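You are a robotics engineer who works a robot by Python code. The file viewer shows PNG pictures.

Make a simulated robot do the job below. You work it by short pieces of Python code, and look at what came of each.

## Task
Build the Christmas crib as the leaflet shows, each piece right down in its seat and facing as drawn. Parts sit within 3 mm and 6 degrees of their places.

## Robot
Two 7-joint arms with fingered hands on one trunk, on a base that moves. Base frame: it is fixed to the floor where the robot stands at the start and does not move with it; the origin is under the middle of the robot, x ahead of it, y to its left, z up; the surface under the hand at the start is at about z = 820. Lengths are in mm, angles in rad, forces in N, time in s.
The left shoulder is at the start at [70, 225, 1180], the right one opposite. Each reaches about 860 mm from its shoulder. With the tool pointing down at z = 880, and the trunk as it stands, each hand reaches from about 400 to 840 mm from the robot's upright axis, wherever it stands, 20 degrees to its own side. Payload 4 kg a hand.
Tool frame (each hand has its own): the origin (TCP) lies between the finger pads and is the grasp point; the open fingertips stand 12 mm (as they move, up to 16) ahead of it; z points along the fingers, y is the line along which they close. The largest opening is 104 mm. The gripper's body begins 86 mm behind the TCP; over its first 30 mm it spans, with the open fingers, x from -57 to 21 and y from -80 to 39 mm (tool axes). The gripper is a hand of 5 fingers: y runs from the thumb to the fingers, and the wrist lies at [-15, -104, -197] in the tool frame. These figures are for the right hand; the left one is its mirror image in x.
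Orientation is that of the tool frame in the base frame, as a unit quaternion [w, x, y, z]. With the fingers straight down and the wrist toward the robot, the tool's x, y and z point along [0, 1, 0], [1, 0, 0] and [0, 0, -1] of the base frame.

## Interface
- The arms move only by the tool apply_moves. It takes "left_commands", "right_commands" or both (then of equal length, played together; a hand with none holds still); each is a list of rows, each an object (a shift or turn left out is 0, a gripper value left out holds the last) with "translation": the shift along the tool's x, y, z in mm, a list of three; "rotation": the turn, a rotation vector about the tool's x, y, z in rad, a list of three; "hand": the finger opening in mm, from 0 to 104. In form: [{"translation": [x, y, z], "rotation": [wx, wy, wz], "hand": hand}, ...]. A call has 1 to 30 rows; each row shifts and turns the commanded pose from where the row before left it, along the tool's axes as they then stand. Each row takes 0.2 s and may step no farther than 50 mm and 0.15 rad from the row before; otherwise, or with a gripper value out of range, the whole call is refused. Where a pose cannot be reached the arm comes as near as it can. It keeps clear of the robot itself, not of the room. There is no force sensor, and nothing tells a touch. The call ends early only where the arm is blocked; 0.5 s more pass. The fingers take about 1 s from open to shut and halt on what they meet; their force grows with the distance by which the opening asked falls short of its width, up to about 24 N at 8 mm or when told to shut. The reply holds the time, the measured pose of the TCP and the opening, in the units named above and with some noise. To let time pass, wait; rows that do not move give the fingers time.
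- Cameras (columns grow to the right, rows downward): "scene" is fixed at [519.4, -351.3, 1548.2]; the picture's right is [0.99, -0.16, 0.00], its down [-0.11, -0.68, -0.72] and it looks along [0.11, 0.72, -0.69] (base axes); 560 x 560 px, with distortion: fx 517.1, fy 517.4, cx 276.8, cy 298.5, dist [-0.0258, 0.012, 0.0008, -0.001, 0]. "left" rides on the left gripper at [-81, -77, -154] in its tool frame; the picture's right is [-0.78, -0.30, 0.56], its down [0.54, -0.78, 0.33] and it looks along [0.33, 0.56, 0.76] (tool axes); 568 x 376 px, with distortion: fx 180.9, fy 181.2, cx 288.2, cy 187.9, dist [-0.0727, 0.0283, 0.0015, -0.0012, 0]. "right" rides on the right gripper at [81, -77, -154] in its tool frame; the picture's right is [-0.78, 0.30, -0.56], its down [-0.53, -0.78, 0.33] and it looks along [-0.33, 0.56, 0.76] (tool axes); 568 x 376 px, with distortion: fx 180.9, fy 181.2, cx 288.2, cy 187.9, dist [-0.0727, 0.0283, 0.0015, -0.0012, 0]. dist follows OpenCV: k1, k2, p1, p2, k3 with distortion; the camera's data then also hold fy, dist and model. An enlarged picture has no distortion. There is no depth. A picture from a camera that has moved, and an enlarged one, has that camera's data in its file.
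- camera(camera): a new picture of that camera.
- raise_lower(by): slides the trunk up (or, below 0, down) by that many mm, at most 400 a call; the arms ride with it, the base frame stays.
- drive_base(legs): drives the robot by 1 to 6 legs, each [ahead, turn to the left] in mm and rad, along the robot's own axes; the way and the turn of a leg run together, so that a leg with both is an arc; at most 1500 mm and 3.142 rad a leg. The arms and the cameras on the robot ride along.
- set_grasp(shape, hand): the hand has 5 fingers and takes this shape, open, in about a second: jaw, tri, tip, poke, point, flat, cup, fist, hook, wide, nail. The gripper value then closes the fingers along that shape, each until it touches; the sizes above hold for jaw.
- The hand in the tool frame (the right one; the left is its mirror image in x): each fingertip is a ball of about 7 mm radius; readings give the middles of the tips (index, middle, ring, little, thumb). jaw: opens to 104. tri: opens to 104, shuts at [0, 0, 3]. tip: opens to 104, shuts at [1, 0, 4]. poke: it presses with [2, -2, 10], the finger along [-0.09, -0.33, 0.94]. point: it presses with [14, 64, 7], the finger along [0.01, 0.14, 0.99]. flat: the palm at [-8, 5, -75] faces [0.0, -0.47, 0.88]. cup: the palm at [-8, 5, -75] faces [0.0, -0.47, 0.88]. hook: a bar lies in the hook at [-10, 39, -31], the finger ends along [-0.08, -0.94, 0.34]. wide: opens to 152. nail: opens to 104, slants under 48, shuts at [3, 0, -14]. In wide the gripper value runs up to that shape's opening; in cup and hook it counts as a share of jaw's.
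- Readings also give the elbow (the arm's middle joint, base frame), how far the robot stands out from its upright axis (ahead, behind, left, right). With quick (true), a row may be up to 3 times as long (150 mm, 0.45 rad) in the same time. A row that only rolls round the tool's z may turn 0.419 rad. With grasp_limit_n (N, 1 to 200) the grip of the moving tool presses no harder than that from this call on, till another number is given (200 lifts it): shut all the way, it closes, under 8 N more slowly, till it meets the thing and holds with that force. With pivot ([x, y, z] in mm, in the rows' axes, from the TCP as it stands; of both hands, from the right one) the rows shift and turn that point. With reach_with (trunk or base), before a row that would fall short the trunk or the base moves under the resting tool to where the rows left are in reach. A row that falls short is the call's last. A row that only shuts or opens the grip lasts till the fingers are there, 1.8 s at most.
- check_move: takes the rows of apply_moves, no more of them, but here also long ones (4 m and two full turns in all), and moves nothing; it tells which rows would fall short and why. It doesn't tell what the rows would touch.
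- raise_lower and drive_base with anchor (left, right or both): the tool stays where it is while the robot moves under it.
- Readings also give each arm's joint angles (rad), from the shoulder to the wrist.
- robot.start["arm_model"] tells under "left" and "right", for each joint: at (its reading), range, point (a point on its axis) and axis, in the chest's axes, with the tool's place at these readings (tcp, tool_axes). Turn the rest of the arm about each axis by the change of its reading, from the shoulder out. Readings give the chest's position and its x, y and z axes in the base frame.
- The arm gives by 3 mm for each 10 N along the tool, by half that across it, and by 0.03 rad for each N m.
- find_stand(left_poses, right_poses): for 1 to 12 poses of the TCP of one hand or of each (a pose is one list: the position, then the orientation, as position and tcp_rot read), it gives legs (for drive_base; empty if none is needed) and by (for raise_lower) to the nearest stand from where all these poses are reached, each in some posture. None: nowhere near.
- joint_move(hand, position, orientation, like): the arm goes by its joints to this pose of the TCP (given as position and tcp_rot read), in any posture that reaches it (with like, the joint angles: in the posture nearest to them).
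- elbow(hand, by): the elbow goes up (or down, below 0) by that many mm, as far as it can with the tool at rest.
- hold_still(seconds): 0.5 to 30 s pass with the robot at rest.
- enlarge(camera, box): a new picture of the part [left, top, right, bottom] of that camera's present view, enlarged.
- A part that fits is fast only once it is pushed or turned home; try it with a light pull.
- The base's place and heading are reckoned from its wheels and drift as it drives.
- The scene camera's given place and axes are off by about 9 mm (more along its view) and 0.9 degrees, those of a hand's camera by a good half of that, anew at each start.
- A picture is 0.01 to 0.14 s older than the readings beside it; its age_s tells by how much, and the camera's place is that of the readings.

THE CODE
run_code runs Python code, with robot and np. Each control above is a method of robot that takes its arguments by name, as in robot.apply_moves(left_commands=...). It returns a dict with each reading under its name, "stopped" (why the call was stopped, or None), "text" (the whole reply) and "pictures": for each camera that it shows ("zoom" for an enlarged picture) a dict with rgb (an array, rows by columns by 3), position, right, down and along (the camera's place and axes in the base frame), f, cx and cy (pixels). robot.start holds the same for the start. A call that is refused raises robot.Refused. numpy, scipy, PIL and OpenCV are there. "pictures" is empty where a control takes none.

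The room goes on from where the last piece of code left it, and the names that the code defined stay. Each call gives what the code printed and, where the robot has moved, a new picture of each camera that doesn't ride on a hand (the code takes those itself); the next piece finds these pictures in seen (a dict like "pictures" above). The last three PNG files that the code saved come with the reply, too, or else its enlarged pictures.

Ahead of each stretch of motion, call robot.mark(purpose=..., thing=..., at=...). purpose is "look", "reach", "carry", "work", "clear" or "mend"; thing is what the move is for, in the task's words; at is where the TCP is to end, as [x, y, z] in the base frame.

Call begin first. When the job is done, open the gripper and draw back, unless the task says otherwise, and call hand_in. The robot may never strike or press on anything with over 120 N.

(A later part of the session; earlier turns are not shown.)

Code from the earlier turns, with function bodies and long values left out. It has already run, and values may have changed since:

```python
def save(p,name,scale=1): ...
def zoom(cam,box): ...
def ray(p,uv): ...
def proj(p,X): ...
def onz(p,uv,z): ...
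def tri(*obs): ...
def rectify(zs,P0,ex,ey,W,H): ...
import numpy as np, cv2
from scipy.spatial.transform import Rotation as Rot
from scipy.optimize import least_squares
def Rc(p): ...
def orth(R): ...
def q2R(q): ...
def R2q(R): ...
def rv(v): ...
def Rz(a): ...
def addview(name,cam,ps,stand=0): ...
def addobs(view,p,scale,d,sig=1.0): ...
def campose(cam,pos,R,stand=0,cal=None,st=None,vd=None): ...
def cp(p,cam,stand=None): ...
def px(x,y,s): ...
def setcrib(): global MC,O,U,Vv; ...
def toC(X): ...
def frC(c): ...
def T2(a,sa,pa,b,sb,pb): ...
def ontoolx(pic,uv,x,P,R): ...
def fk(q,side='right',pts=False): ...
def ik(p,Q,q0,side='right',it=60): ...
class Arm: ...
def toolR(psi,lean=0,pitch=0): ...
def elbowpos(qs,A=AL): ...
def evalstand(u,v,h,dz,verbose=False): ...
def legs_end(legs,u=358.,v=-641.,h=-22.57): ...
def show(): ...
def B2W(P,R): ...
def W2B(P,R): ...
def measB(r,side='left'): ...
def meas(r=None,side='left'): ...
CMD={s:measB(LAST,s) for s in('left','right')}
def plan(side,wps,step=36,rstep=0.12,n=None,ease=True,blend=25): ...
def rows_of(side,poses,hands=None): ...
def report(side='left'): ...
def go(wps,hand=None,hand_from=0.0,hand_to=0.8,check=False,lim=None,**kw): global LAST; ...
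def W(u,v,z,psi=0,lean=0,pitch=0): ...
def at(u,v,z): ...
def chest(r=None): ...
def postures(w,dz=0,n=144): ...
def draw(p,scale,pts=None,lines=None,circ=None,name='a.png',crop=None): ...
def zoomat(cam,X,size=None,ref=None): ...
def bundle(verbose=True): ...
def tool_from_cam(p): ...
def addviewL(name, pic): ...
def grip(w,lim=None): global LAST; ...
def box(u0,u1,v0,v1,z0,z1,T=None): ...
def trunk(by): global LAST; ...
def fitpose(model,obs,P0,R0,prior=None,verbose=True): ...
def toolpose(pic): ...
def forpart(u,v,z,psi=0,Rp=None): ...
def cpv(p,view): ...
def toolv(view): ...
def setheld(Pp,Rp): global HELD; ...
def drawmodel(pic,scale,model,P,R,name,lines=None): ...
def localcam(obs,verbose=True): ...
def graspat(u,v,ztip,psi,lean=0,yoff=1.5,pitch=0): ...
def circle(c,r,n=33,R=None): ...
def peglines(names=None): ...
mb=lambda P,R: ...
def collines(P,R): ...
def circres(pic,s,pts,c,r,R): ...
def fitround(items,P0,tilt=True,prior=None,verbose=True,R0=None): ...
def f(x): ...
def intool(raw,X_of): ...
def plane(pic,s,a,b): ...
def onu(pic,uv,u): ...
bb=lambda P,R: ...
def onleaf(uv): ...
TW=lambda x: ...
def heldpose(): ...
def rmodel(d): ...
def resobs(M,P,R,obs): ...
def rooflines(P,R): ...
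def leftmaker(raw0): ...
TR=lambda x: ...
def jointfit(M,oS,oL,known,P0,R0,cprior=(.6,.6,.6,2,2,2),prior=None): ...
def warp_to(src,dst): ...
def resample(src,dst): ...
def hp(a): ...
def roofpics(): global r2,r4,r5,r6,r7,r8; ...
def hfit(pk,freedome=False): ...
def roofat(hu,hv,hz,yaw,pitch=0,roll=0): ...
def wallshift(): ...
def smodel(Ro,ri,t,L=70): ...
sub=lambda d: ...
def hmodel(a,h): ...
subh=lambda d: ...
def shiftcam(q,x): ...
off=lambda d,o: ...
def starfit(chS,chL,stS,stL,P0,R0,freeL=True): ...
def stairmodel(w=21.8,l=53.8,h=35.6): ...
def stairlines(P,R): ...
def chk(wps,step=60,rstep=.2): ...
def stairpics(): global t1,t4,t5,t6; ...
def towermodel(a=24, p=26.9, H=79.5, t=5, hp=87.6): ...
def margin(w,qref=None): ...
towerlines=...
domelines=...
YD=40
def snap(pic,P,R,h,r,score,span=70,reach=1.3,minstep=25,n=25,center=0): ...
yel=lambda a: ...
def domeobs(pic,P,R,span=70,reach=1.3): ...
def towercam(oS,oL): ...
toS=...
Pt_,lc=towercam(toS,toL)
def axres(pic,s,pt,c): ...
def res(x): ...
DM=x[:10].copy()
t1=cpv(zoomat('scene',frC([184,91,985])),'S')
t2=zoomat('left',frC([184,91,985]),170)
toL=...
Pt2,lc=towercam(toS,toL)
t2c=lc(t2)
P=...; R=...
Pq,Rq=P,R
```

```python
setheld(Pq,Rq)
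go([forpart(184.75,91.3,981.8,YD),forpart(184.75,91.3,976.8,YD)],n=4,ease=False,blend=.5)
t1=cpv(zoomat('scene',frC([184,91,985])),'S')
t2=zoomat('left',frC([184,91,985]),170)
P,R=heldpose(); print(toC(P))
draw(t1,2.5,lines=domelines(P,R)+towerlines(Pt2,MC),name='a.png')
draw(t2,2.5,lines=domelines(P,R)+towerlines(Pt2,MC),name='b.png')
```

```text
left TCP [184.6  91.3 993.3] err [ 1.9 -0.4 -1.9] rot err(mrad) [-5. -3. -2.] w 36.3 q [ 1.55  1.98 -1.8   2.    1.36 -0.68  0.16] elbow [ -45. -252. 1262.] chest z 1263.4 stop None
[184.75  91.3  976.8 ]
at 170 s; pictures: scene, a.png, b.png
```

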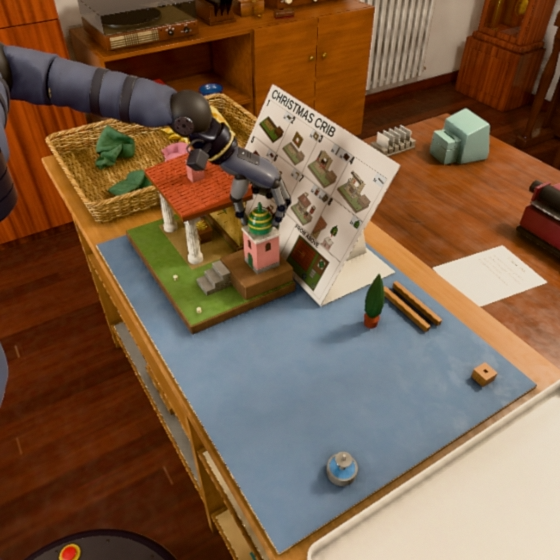

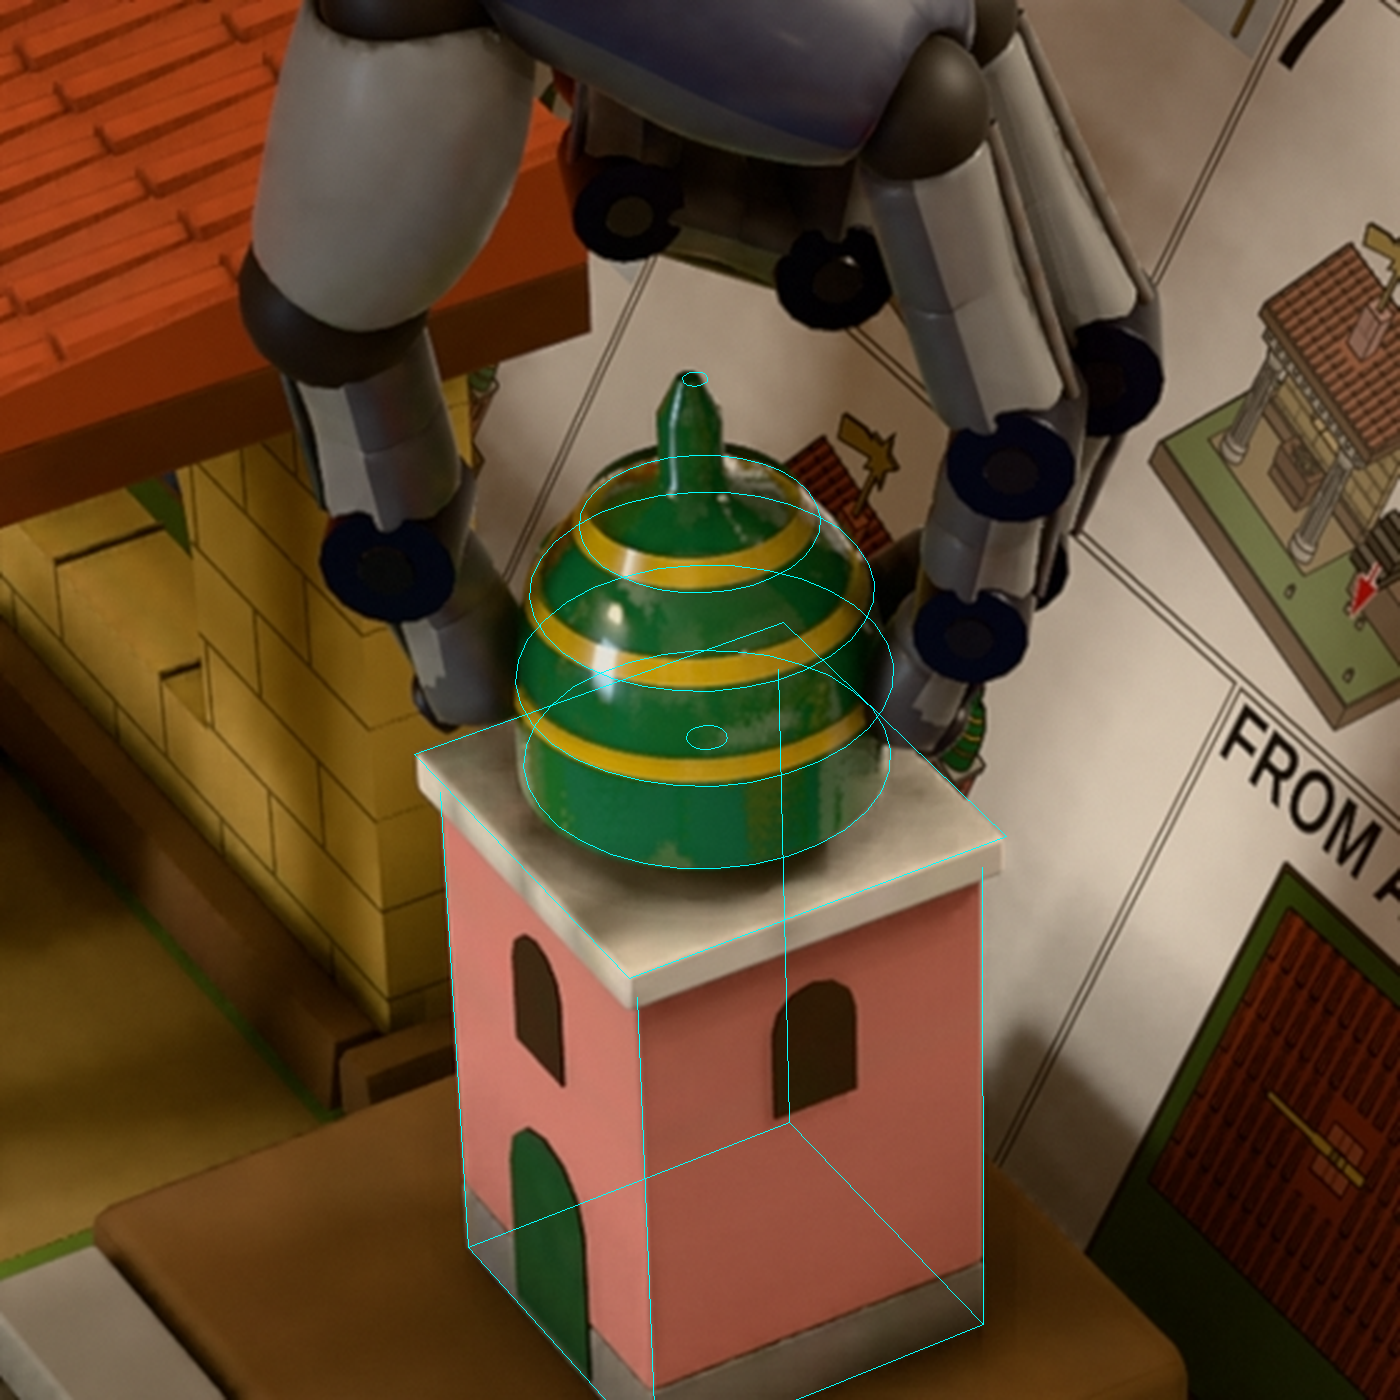

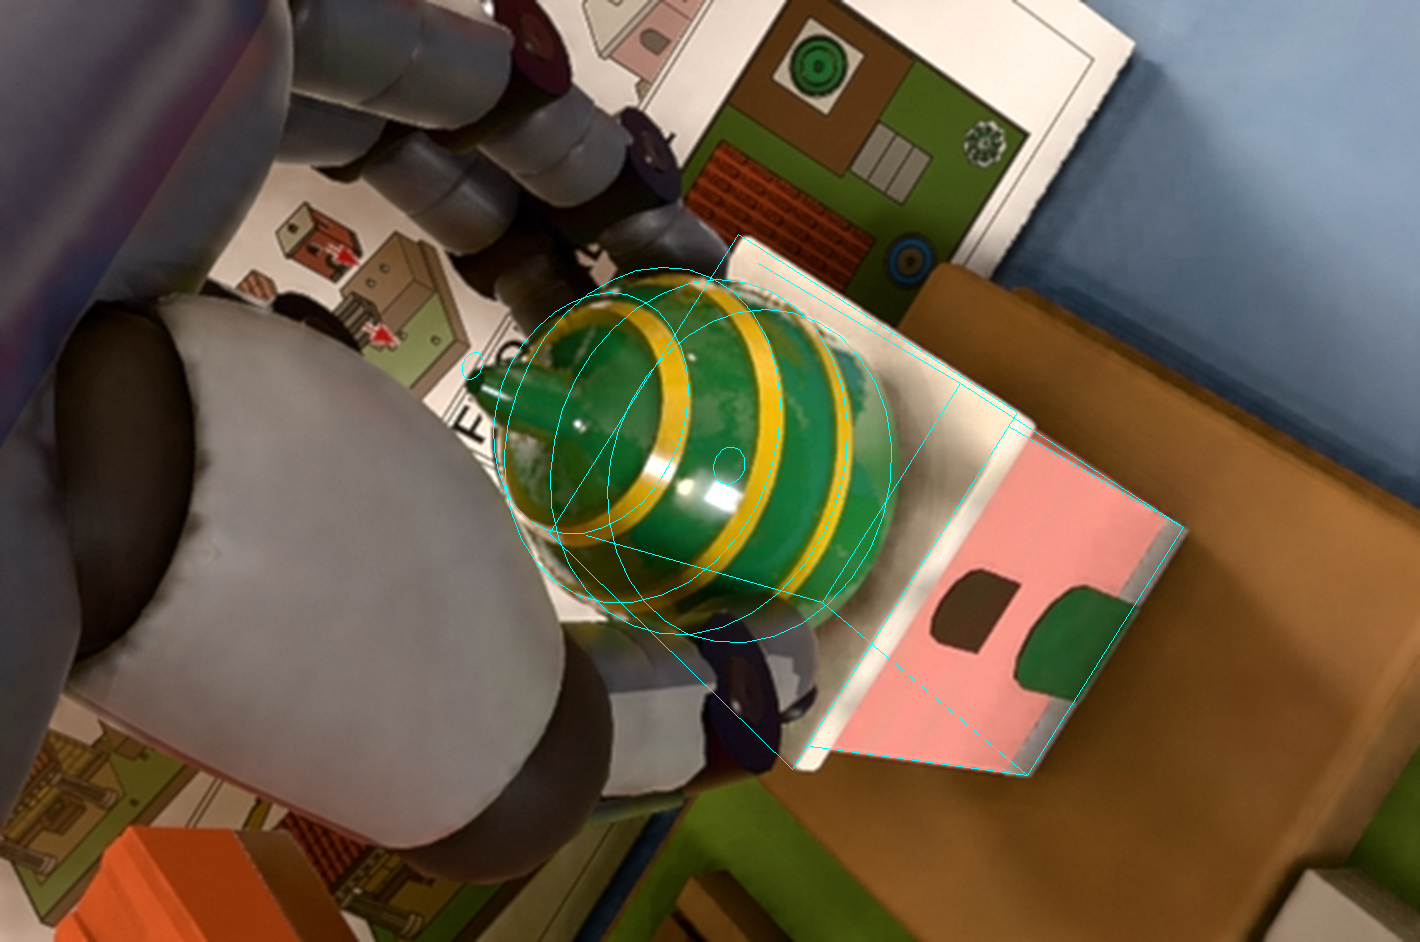

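```python
toL=[(t2,2.5,{'tBR':(741,234),'tFR':(1020,415),'tFL':(795,769),'uFR':(1036,428),'uFL':(817,770),'bFR':(1188,530),'bFL':(1032,776)})]
Pt2,lc=towercam(toS,toL)
t2c=lc(t2)
P,R=heldpose()
for _ in range(3):
    items=domeobs(t1,P,R)+domeobs(t2c,P,R)+[(t1,2.5,DM[9],0,[(686,378)]),(t2c,2.5,DM[9],0,[(474,380)])]
    P,R=fitround(items,P,R0=R,verbose=False)
Pq,Rq=P,R; print(toC(Pq),np.degrees(Rot.from_matrix(MC.T@Rq@Rz(np.radians(-YD))).as_rotvec()),toC(Pt2))
draw(t1,2.5,lines=domelines(P,R)+towerlines(Pt2,MC),name='a.png')
draw(t2c,2.5,lines=domelines(P,R)+towerlines(Pt2,MC),name='b.png')
```

```text
tower [184.72  91.31 891.79] [ 0.  -0.4 -0.  -0.3  1.4 -1.2  1.6] [-0.4  0.   0.3 -0.  -0.   0.1 -0.3  0.1  0.4 -0.4 -0.1 -0.2  0.3  0.1
 -0.1  0.1  0.3  0.3  0.2 -0.   0.2  0.2  0.  -0.5 -0.2  0.3 -0.2 -0.2
 -0.3 -0.  -0.  -0.1 -0.  -0.1  0.1 -0.1  0.2]
[184.65495881  90.63658088 976.57000223] [-4.14140504e-01 -1.47705944e+00  1.59674140e-04] [184.7203759   91.31014089 891.78619978]
at 170 s; pictures: a.png, b.png
```

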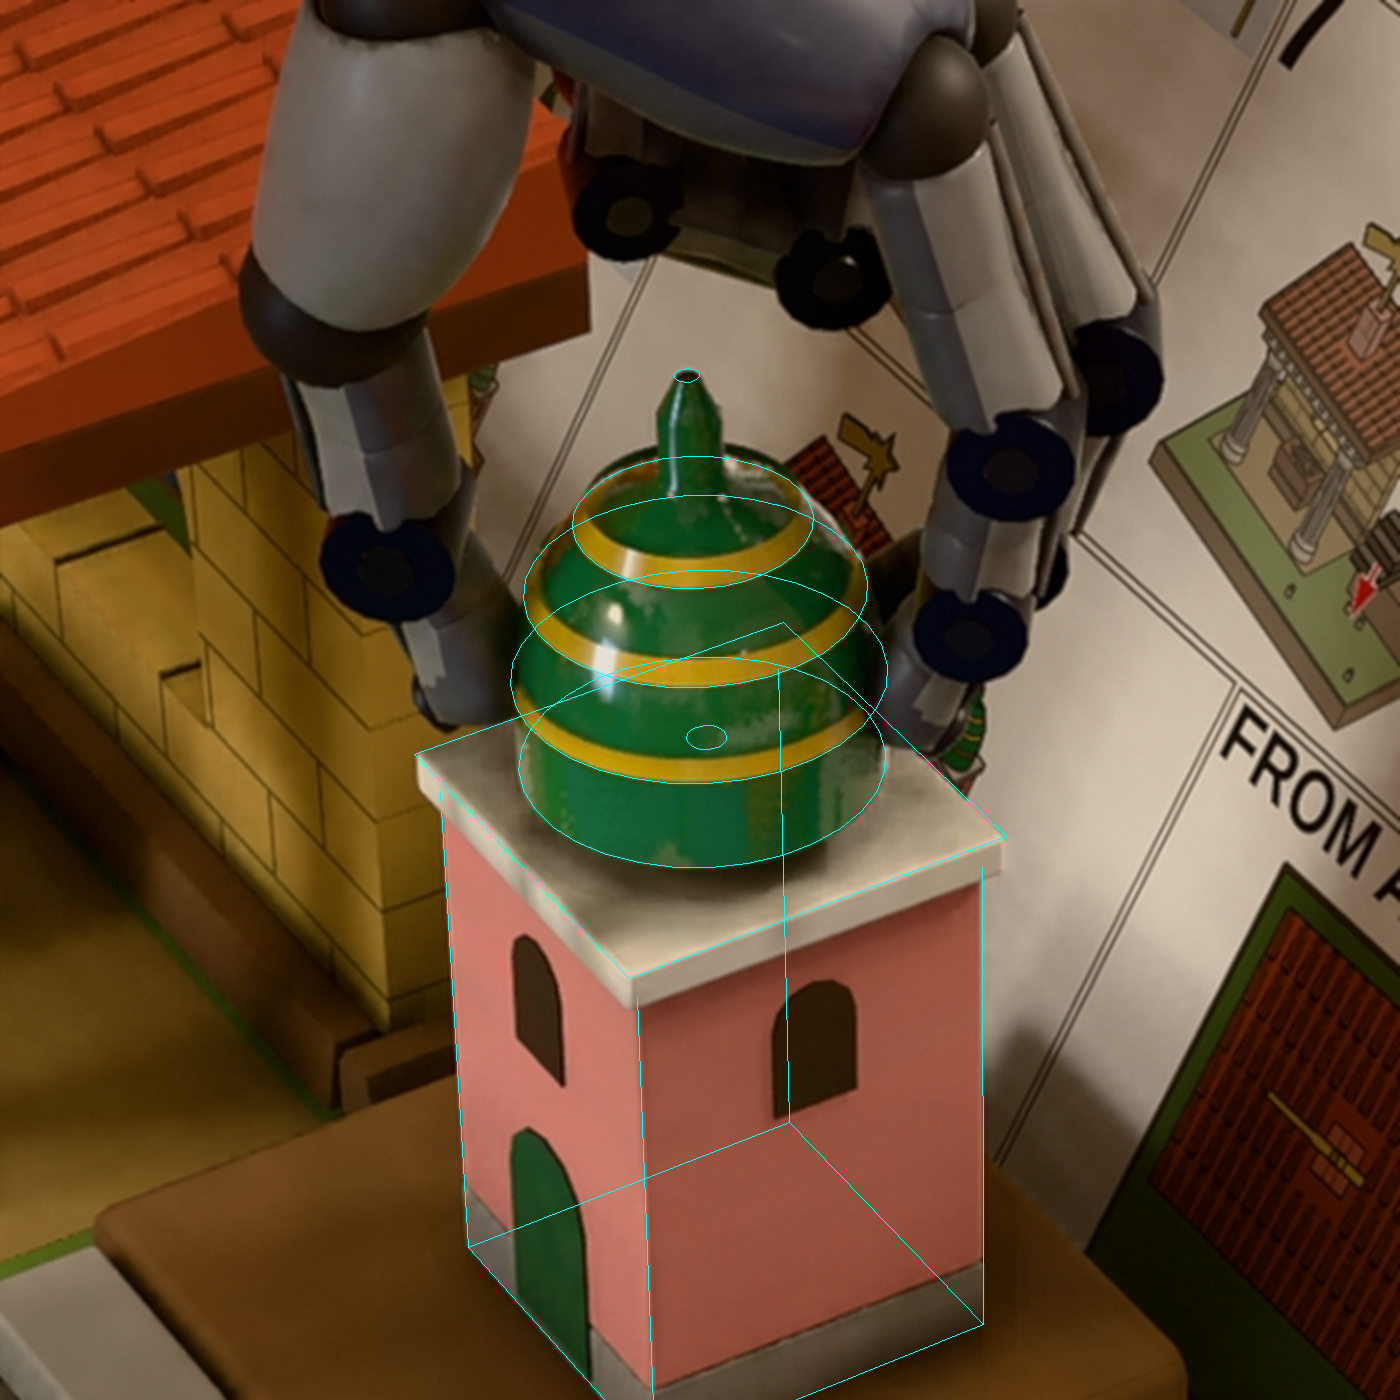

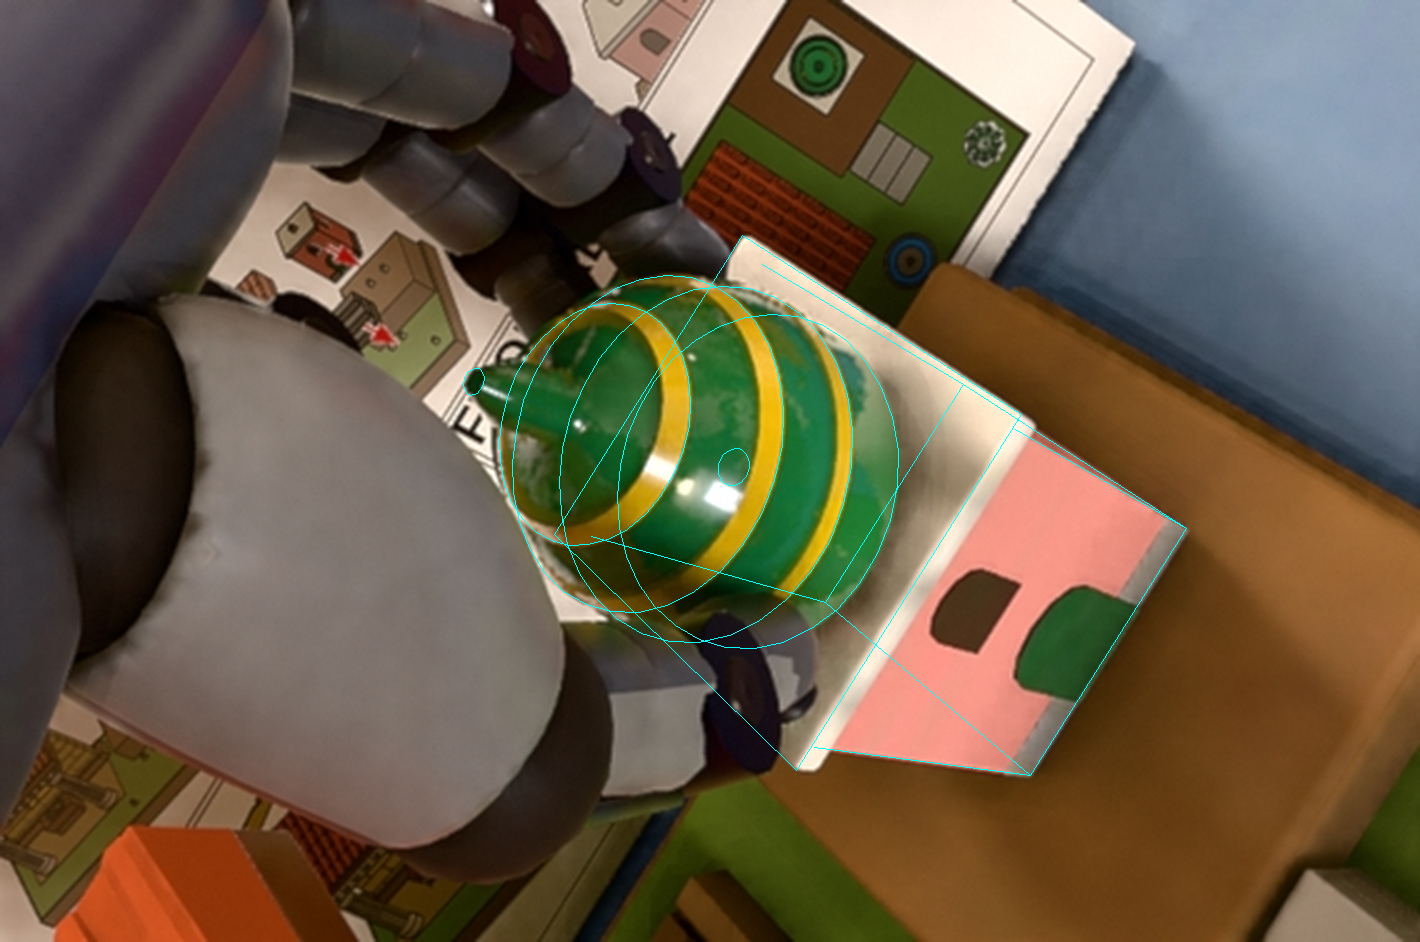

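```python
Ph,Rh=heldpose()
setheld((Pq+Ph)/2,orth(Rq+Rh))
w=forpart(184.75,91.3,969.4,YD)
robot.mark(purpose='work',thing='dome',at=[float(x) for x in np.round(w[0])])
go([w],n=4,ease=False,blend=.5)
t1=cpv(zoomat('scene',frC([184,91,985])),'S')
t2=zoomat('left',frC([184,91,985]),170)
P,R=frC([184.72,91.3,971.1]),MC
draw(t1,2.5,lines=domelines(P,R)+towerlines(Pt2,MC),name='a.png')
draw(t2,2.5,lines=domelines(P,R)+towerlines(Pt2,MC),name='b.png')
```

```text
left TCP [183.9  91.7 987.5] err [ 0.9 -0.3 -0.5] rot err(mrad) [ 1. -0. -4.] w 36.5 q [ 1.6   1.98 -1.86  2.    1.31 -0.67  0.19] elbow [ -46. -254. 1257.] chest z 1265.9 stop None
at 172 s; pictures: scene, a.png, b.png
```

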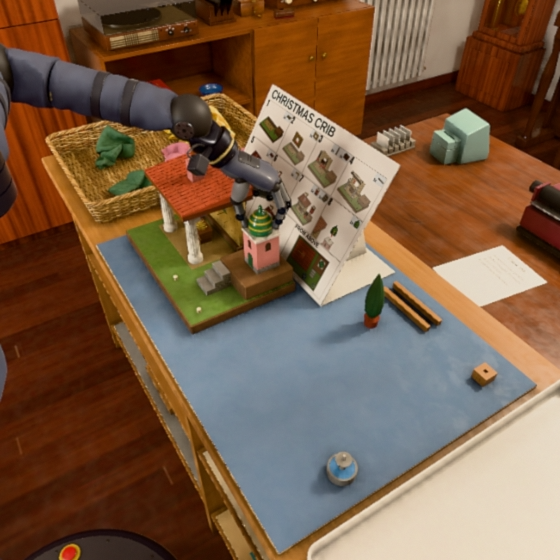

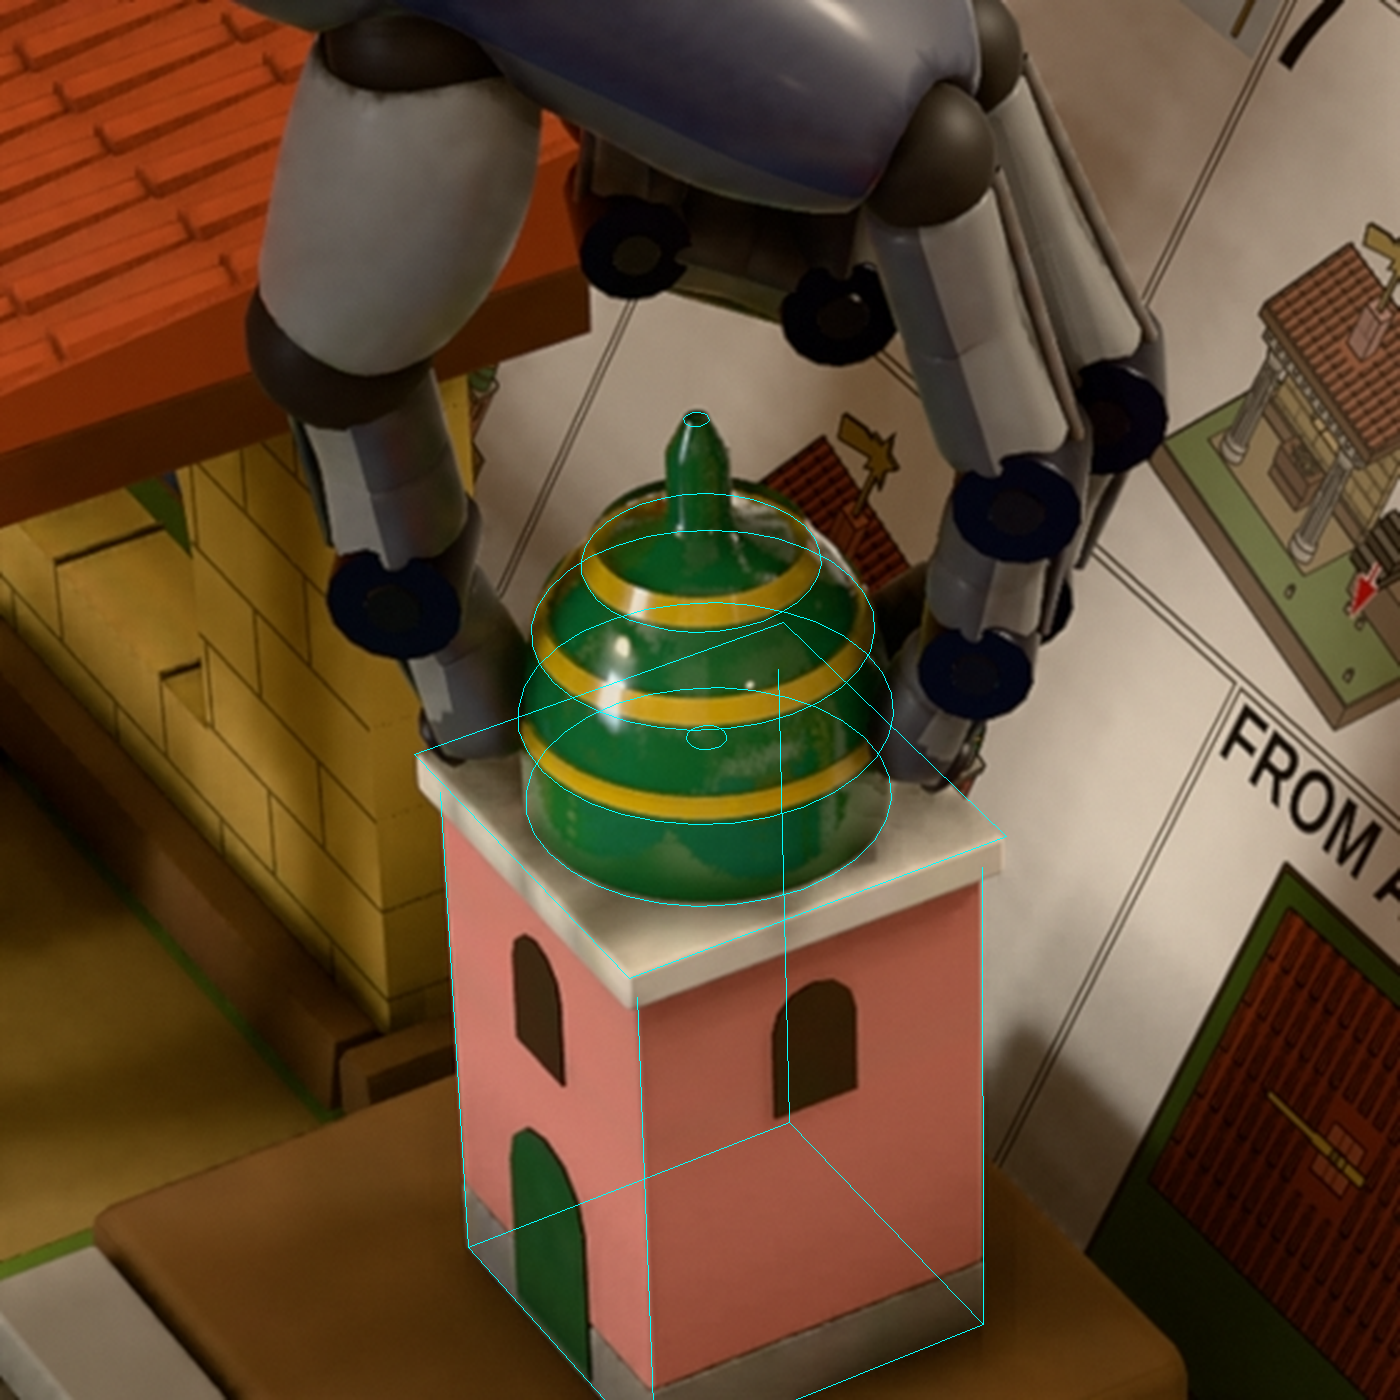

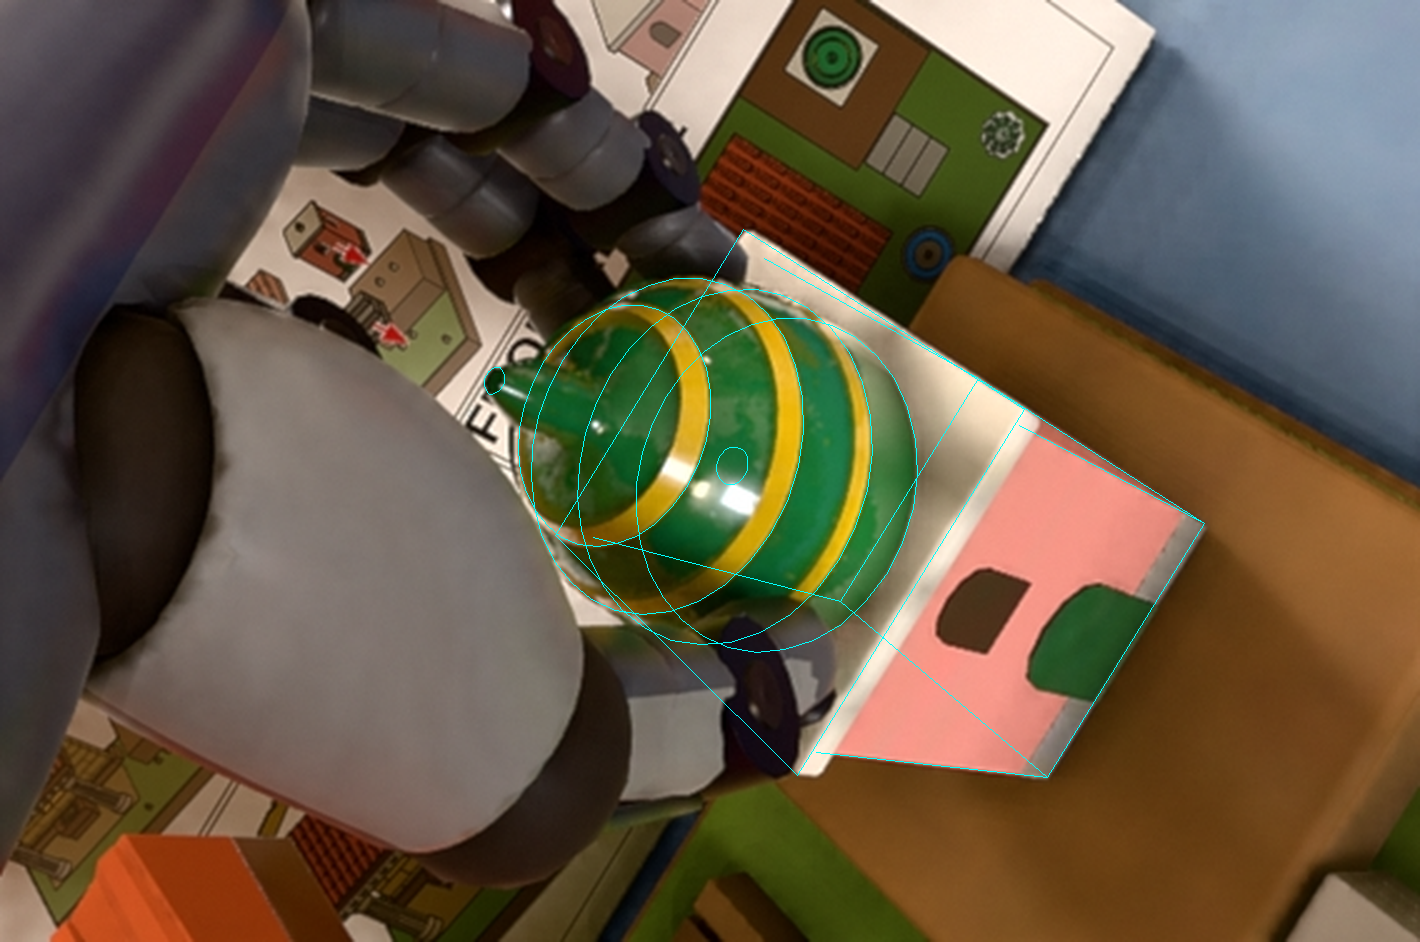

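```python
c1=cpv(zoomat('scene',frC([384.8,210.6,890])),'S')
f1=cpv(zoomat('scene',frC([598.1,-17.4,855])),'S')
save(c1,'a.png',2.5); save(f1,'b.png',2.5)
z=zoom('scene',[285,195,378,288]); save(z,'c.png',2.5)
print(B2W(*CMD['left'])[0],toC(B2W(*CMD['left'])[0]))
```

```text
[607.03329763 441.63310626 987.95001231] [182.92542622  91.99418773 987.95001231]
at 172 s; pictures: a.png, b.png, c.png
```

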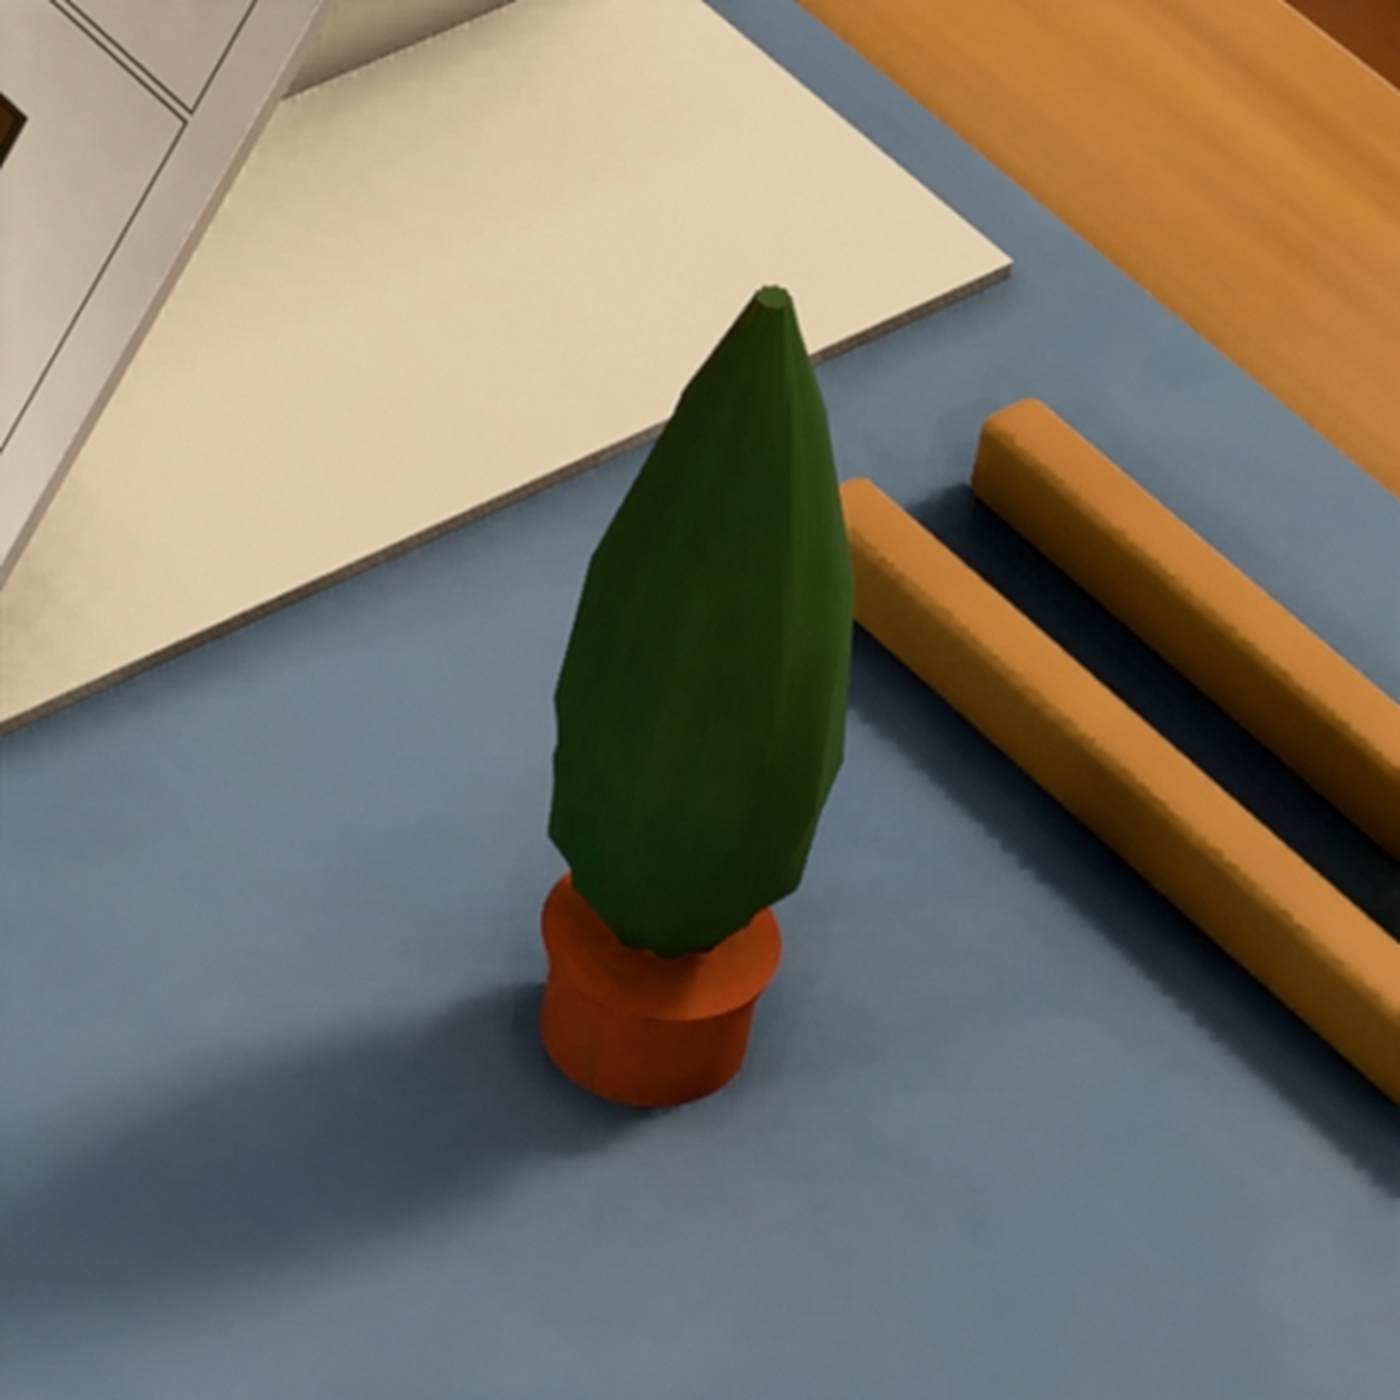

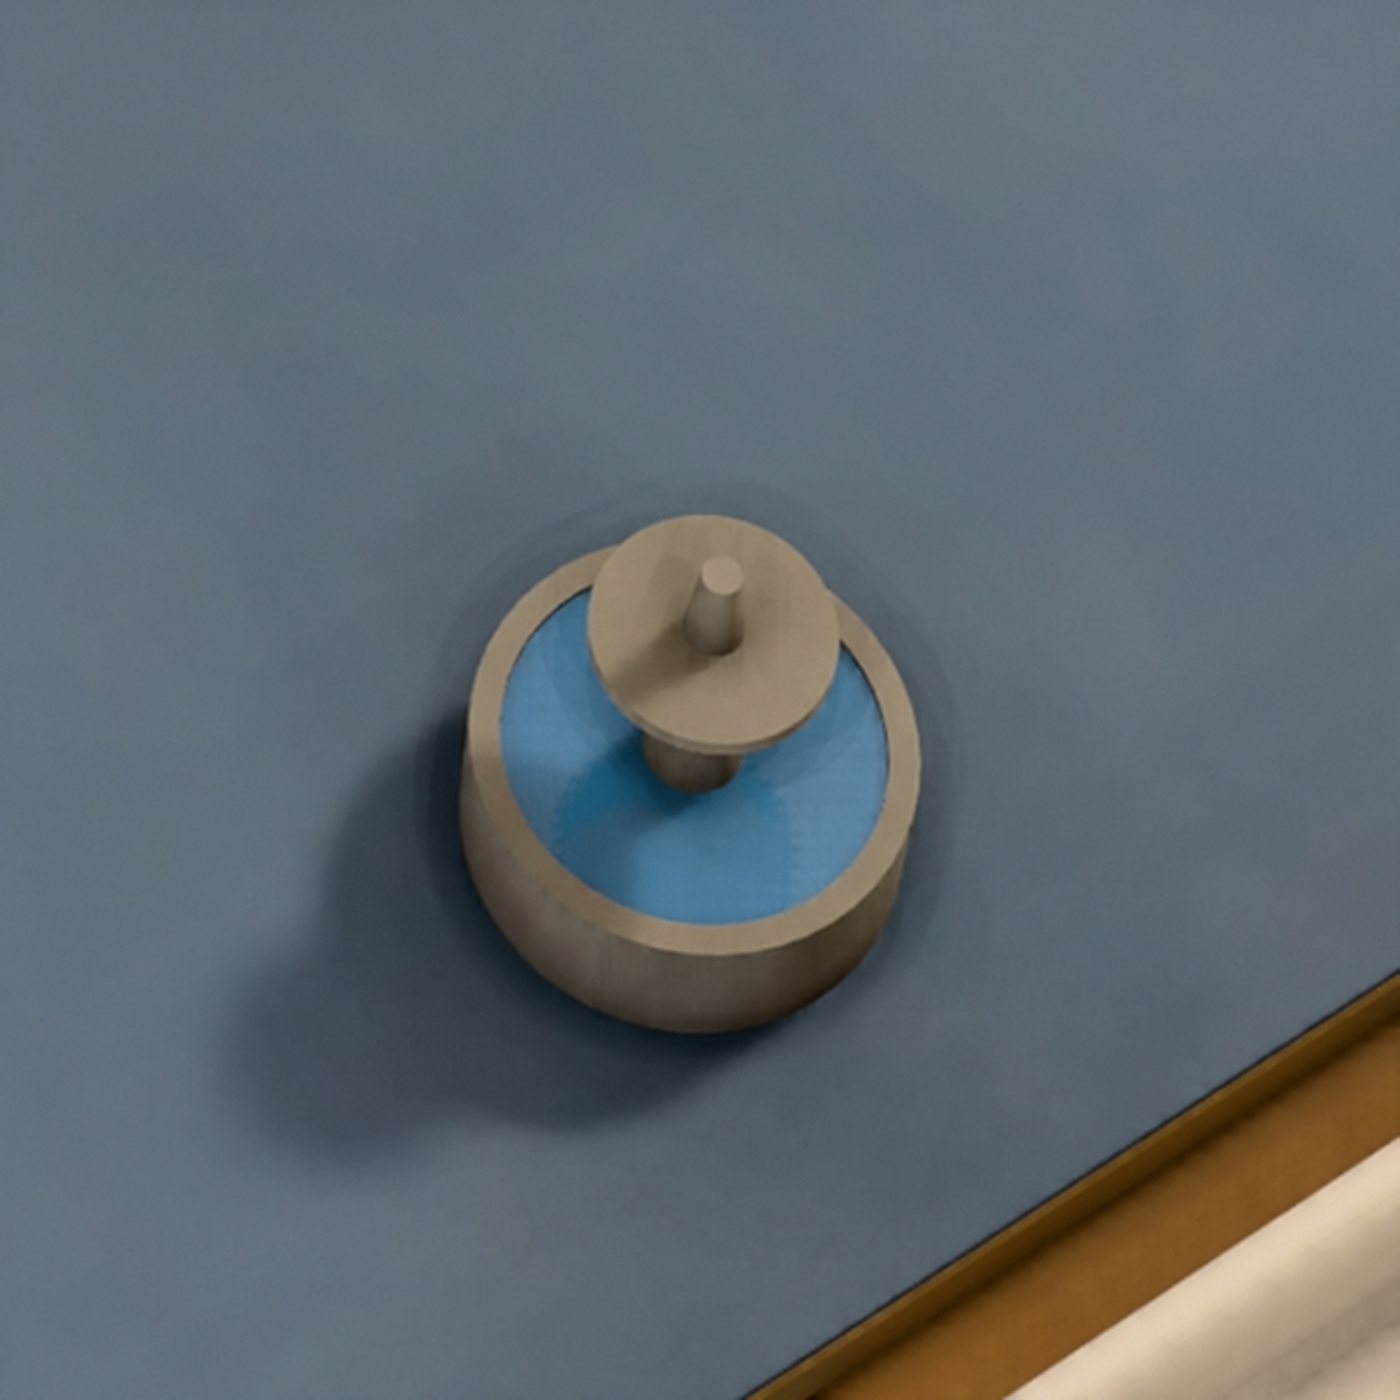

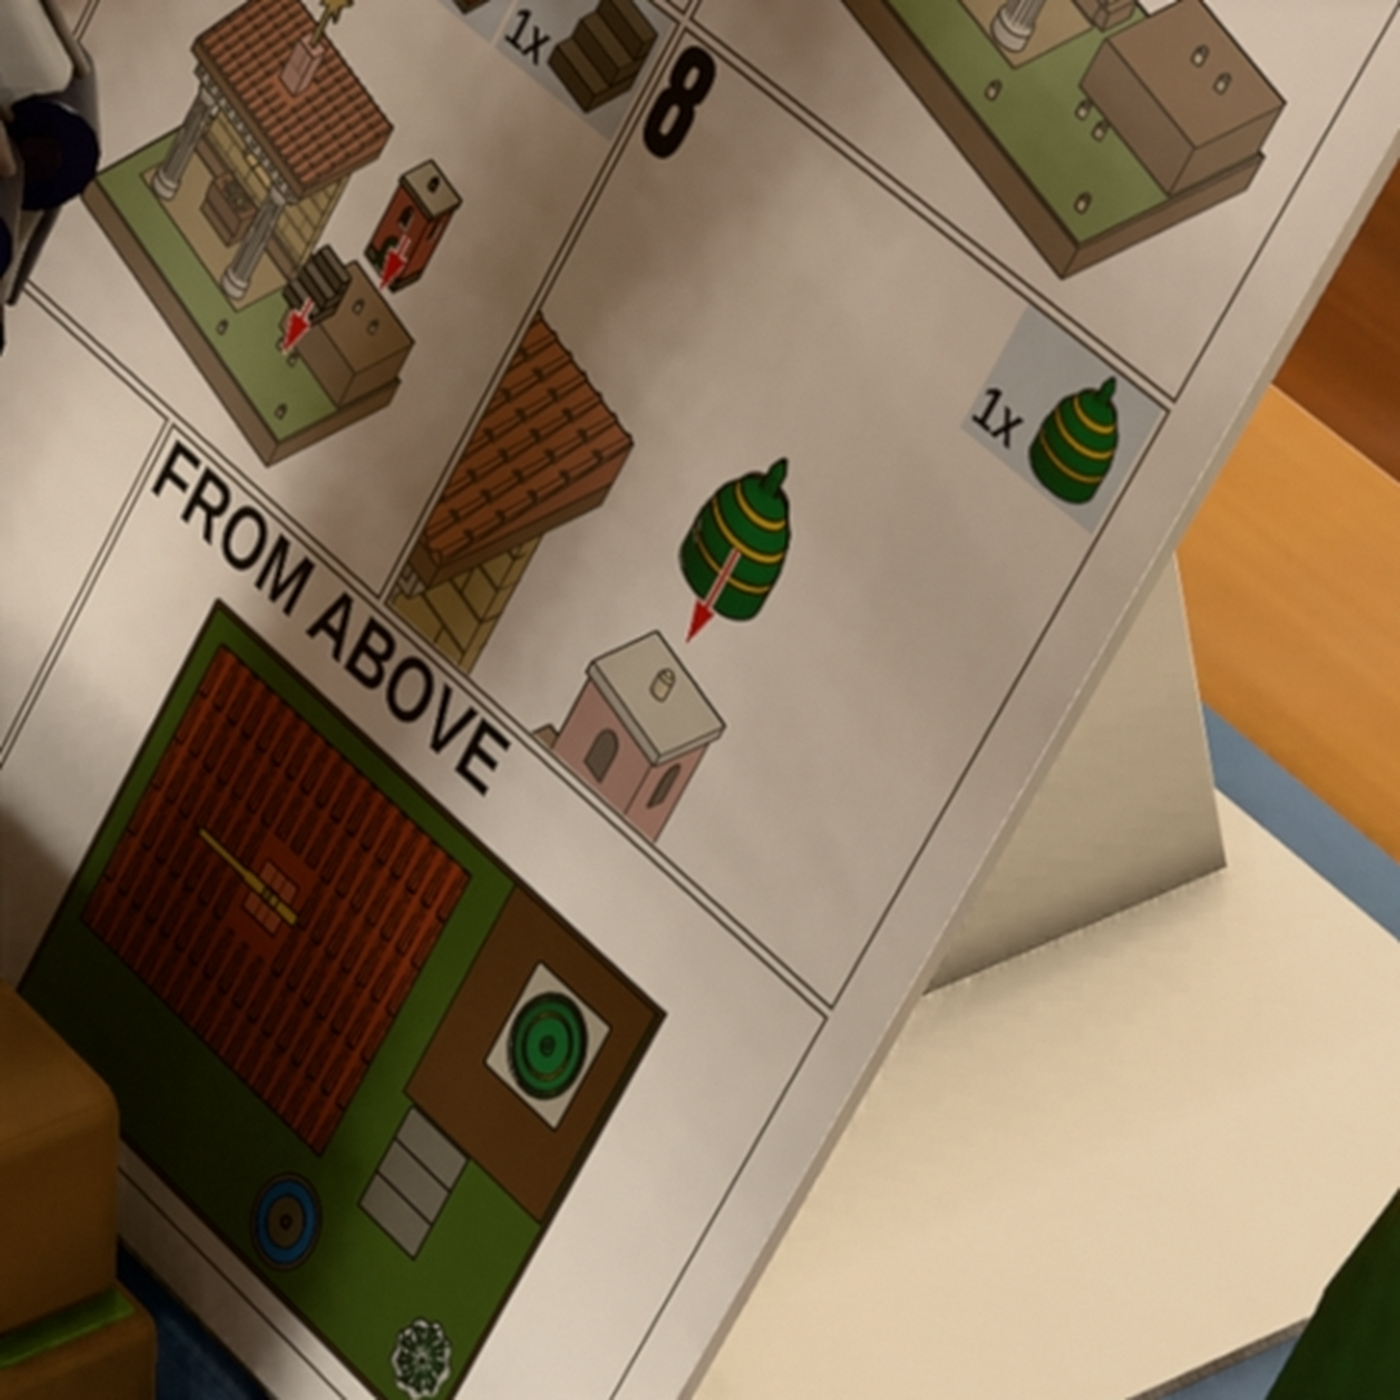

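```python
cb=[(541,1020),(560,1067),(600,1095),(650,1106),(700,1097),(735,1070)]
ct=[(541,920),(781,943),(665,1019),(600,1006),(730,1008),(765,981),(568,874),(770,909)]
def res(x):
    P=frC([x[0],x[1],831.8])
    return np.r_[circres(c1,2.5,cb,P,x[2],MC),circres(c1,2.5,ct,P+[0,0,x[3]],x[4],MC),axres(c1,2.5,(772,297),P+[0,0,x[5]])]
s=least_squares(res,[384.8,210.6,14,20,16,124]); CY=s.x; print(np.round(CY,2),np.round(s.fun,1))
Pc=frC([CY[0],CY[1],831.8])
prof=[(30,10),(42,18),(55,20.5),(70,19.5),(85,16.5),(105,9.5),(124,2.3)]
draw(c1,2.5,lines=[circle(Pc,CY[2]),circle(Pc+[0,0,CY[3]],CY[4])]+[circle(Pc+[0,0,h],r) for h,r in prof],name='a.png')
fb=[(460,810),(480,895),(530,967),(600,1014),(690,1034),(780,1014),(850,967),(893,900)]
ft=[(467,735),(490,650),(550,577),(612,546),(860,618),(905,690),(921,770),(895,860),(820,928),(700,955),(580,922),(495,835)]
fw=[(499,725),(530,640),(588,589),(845,645),(889,760),(850,865),(780,912),(700,925),(600,895),(525,820)]
fd=[(588,630),(620,548),(705,514),(800,550),(839,635),(805,712),(715,746),(625,708)]
def res(x):
    P=frC([x[0],x[1],831.8])
    return np.r_[circres(f1,2.5,fb,P,x[2],MC),circres(f1,2.5,ft,P+[0,0,x[3]],x[4],MC),circres(f1,2.5,fw,P+[0,0,x[3]],x[5],MC),circres(f1,2.5,fd,P+[0,0,x[6]],x[7],MC),axres(f1,2.5,(722,575),P+[0,0,x[8]])]
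s=least_squares(res,[598,-17,22,16,22,19,38,12,48]); FM=s.x; print(np.round(FM,2),np.round(s.fun,1))
Pf=frC([FM[0],FM[1],831.8])
def foulines(P,R): return [circle(P,FM[2],R=R),circle(P+R@[0,0,FM[3]],FM[4],R=R),circle(P+R@[0,0,FM[3]],FM[5],R=R),circle(P+R@[0,0,FM[6]],FM[7],R=R),circle(P+R@[0,0,FM[8]],2,R=R)]
draw(f1,2.5,lines=foulines(Pf,MC),name='b.png')
```

```text
[385.09 210.58  12.74  17.92  14.85 123.82] [ 0.  -0.   0.   0.  -0.1 -0.  -0.1  0.2 -0.1  0.4 -0.2 -0.3 -0.2  0.2
 -0.  -0. ]
[598.9  -17.92  21.65  16.32  22.01  18.87  38.54  12.03  48.57] [ 0.1 -0.   0.2  0.2  0.1 -0.4 -0.3  0.1  0.1 -0.4 -0.1  0.1  0.1  0.
  0.1  0.  -0.2 -0.1  0.3  0.2  0.1 -0.1 -0.1  0.1  0.1  0.  -0.1 -0.
  0.  -0.  -0.1 -0.3  0.1  0.3 -0.  -0.3  0.1  0.2 -0.  -0. ]
at 172 s; pictures: a.png, b.png
```

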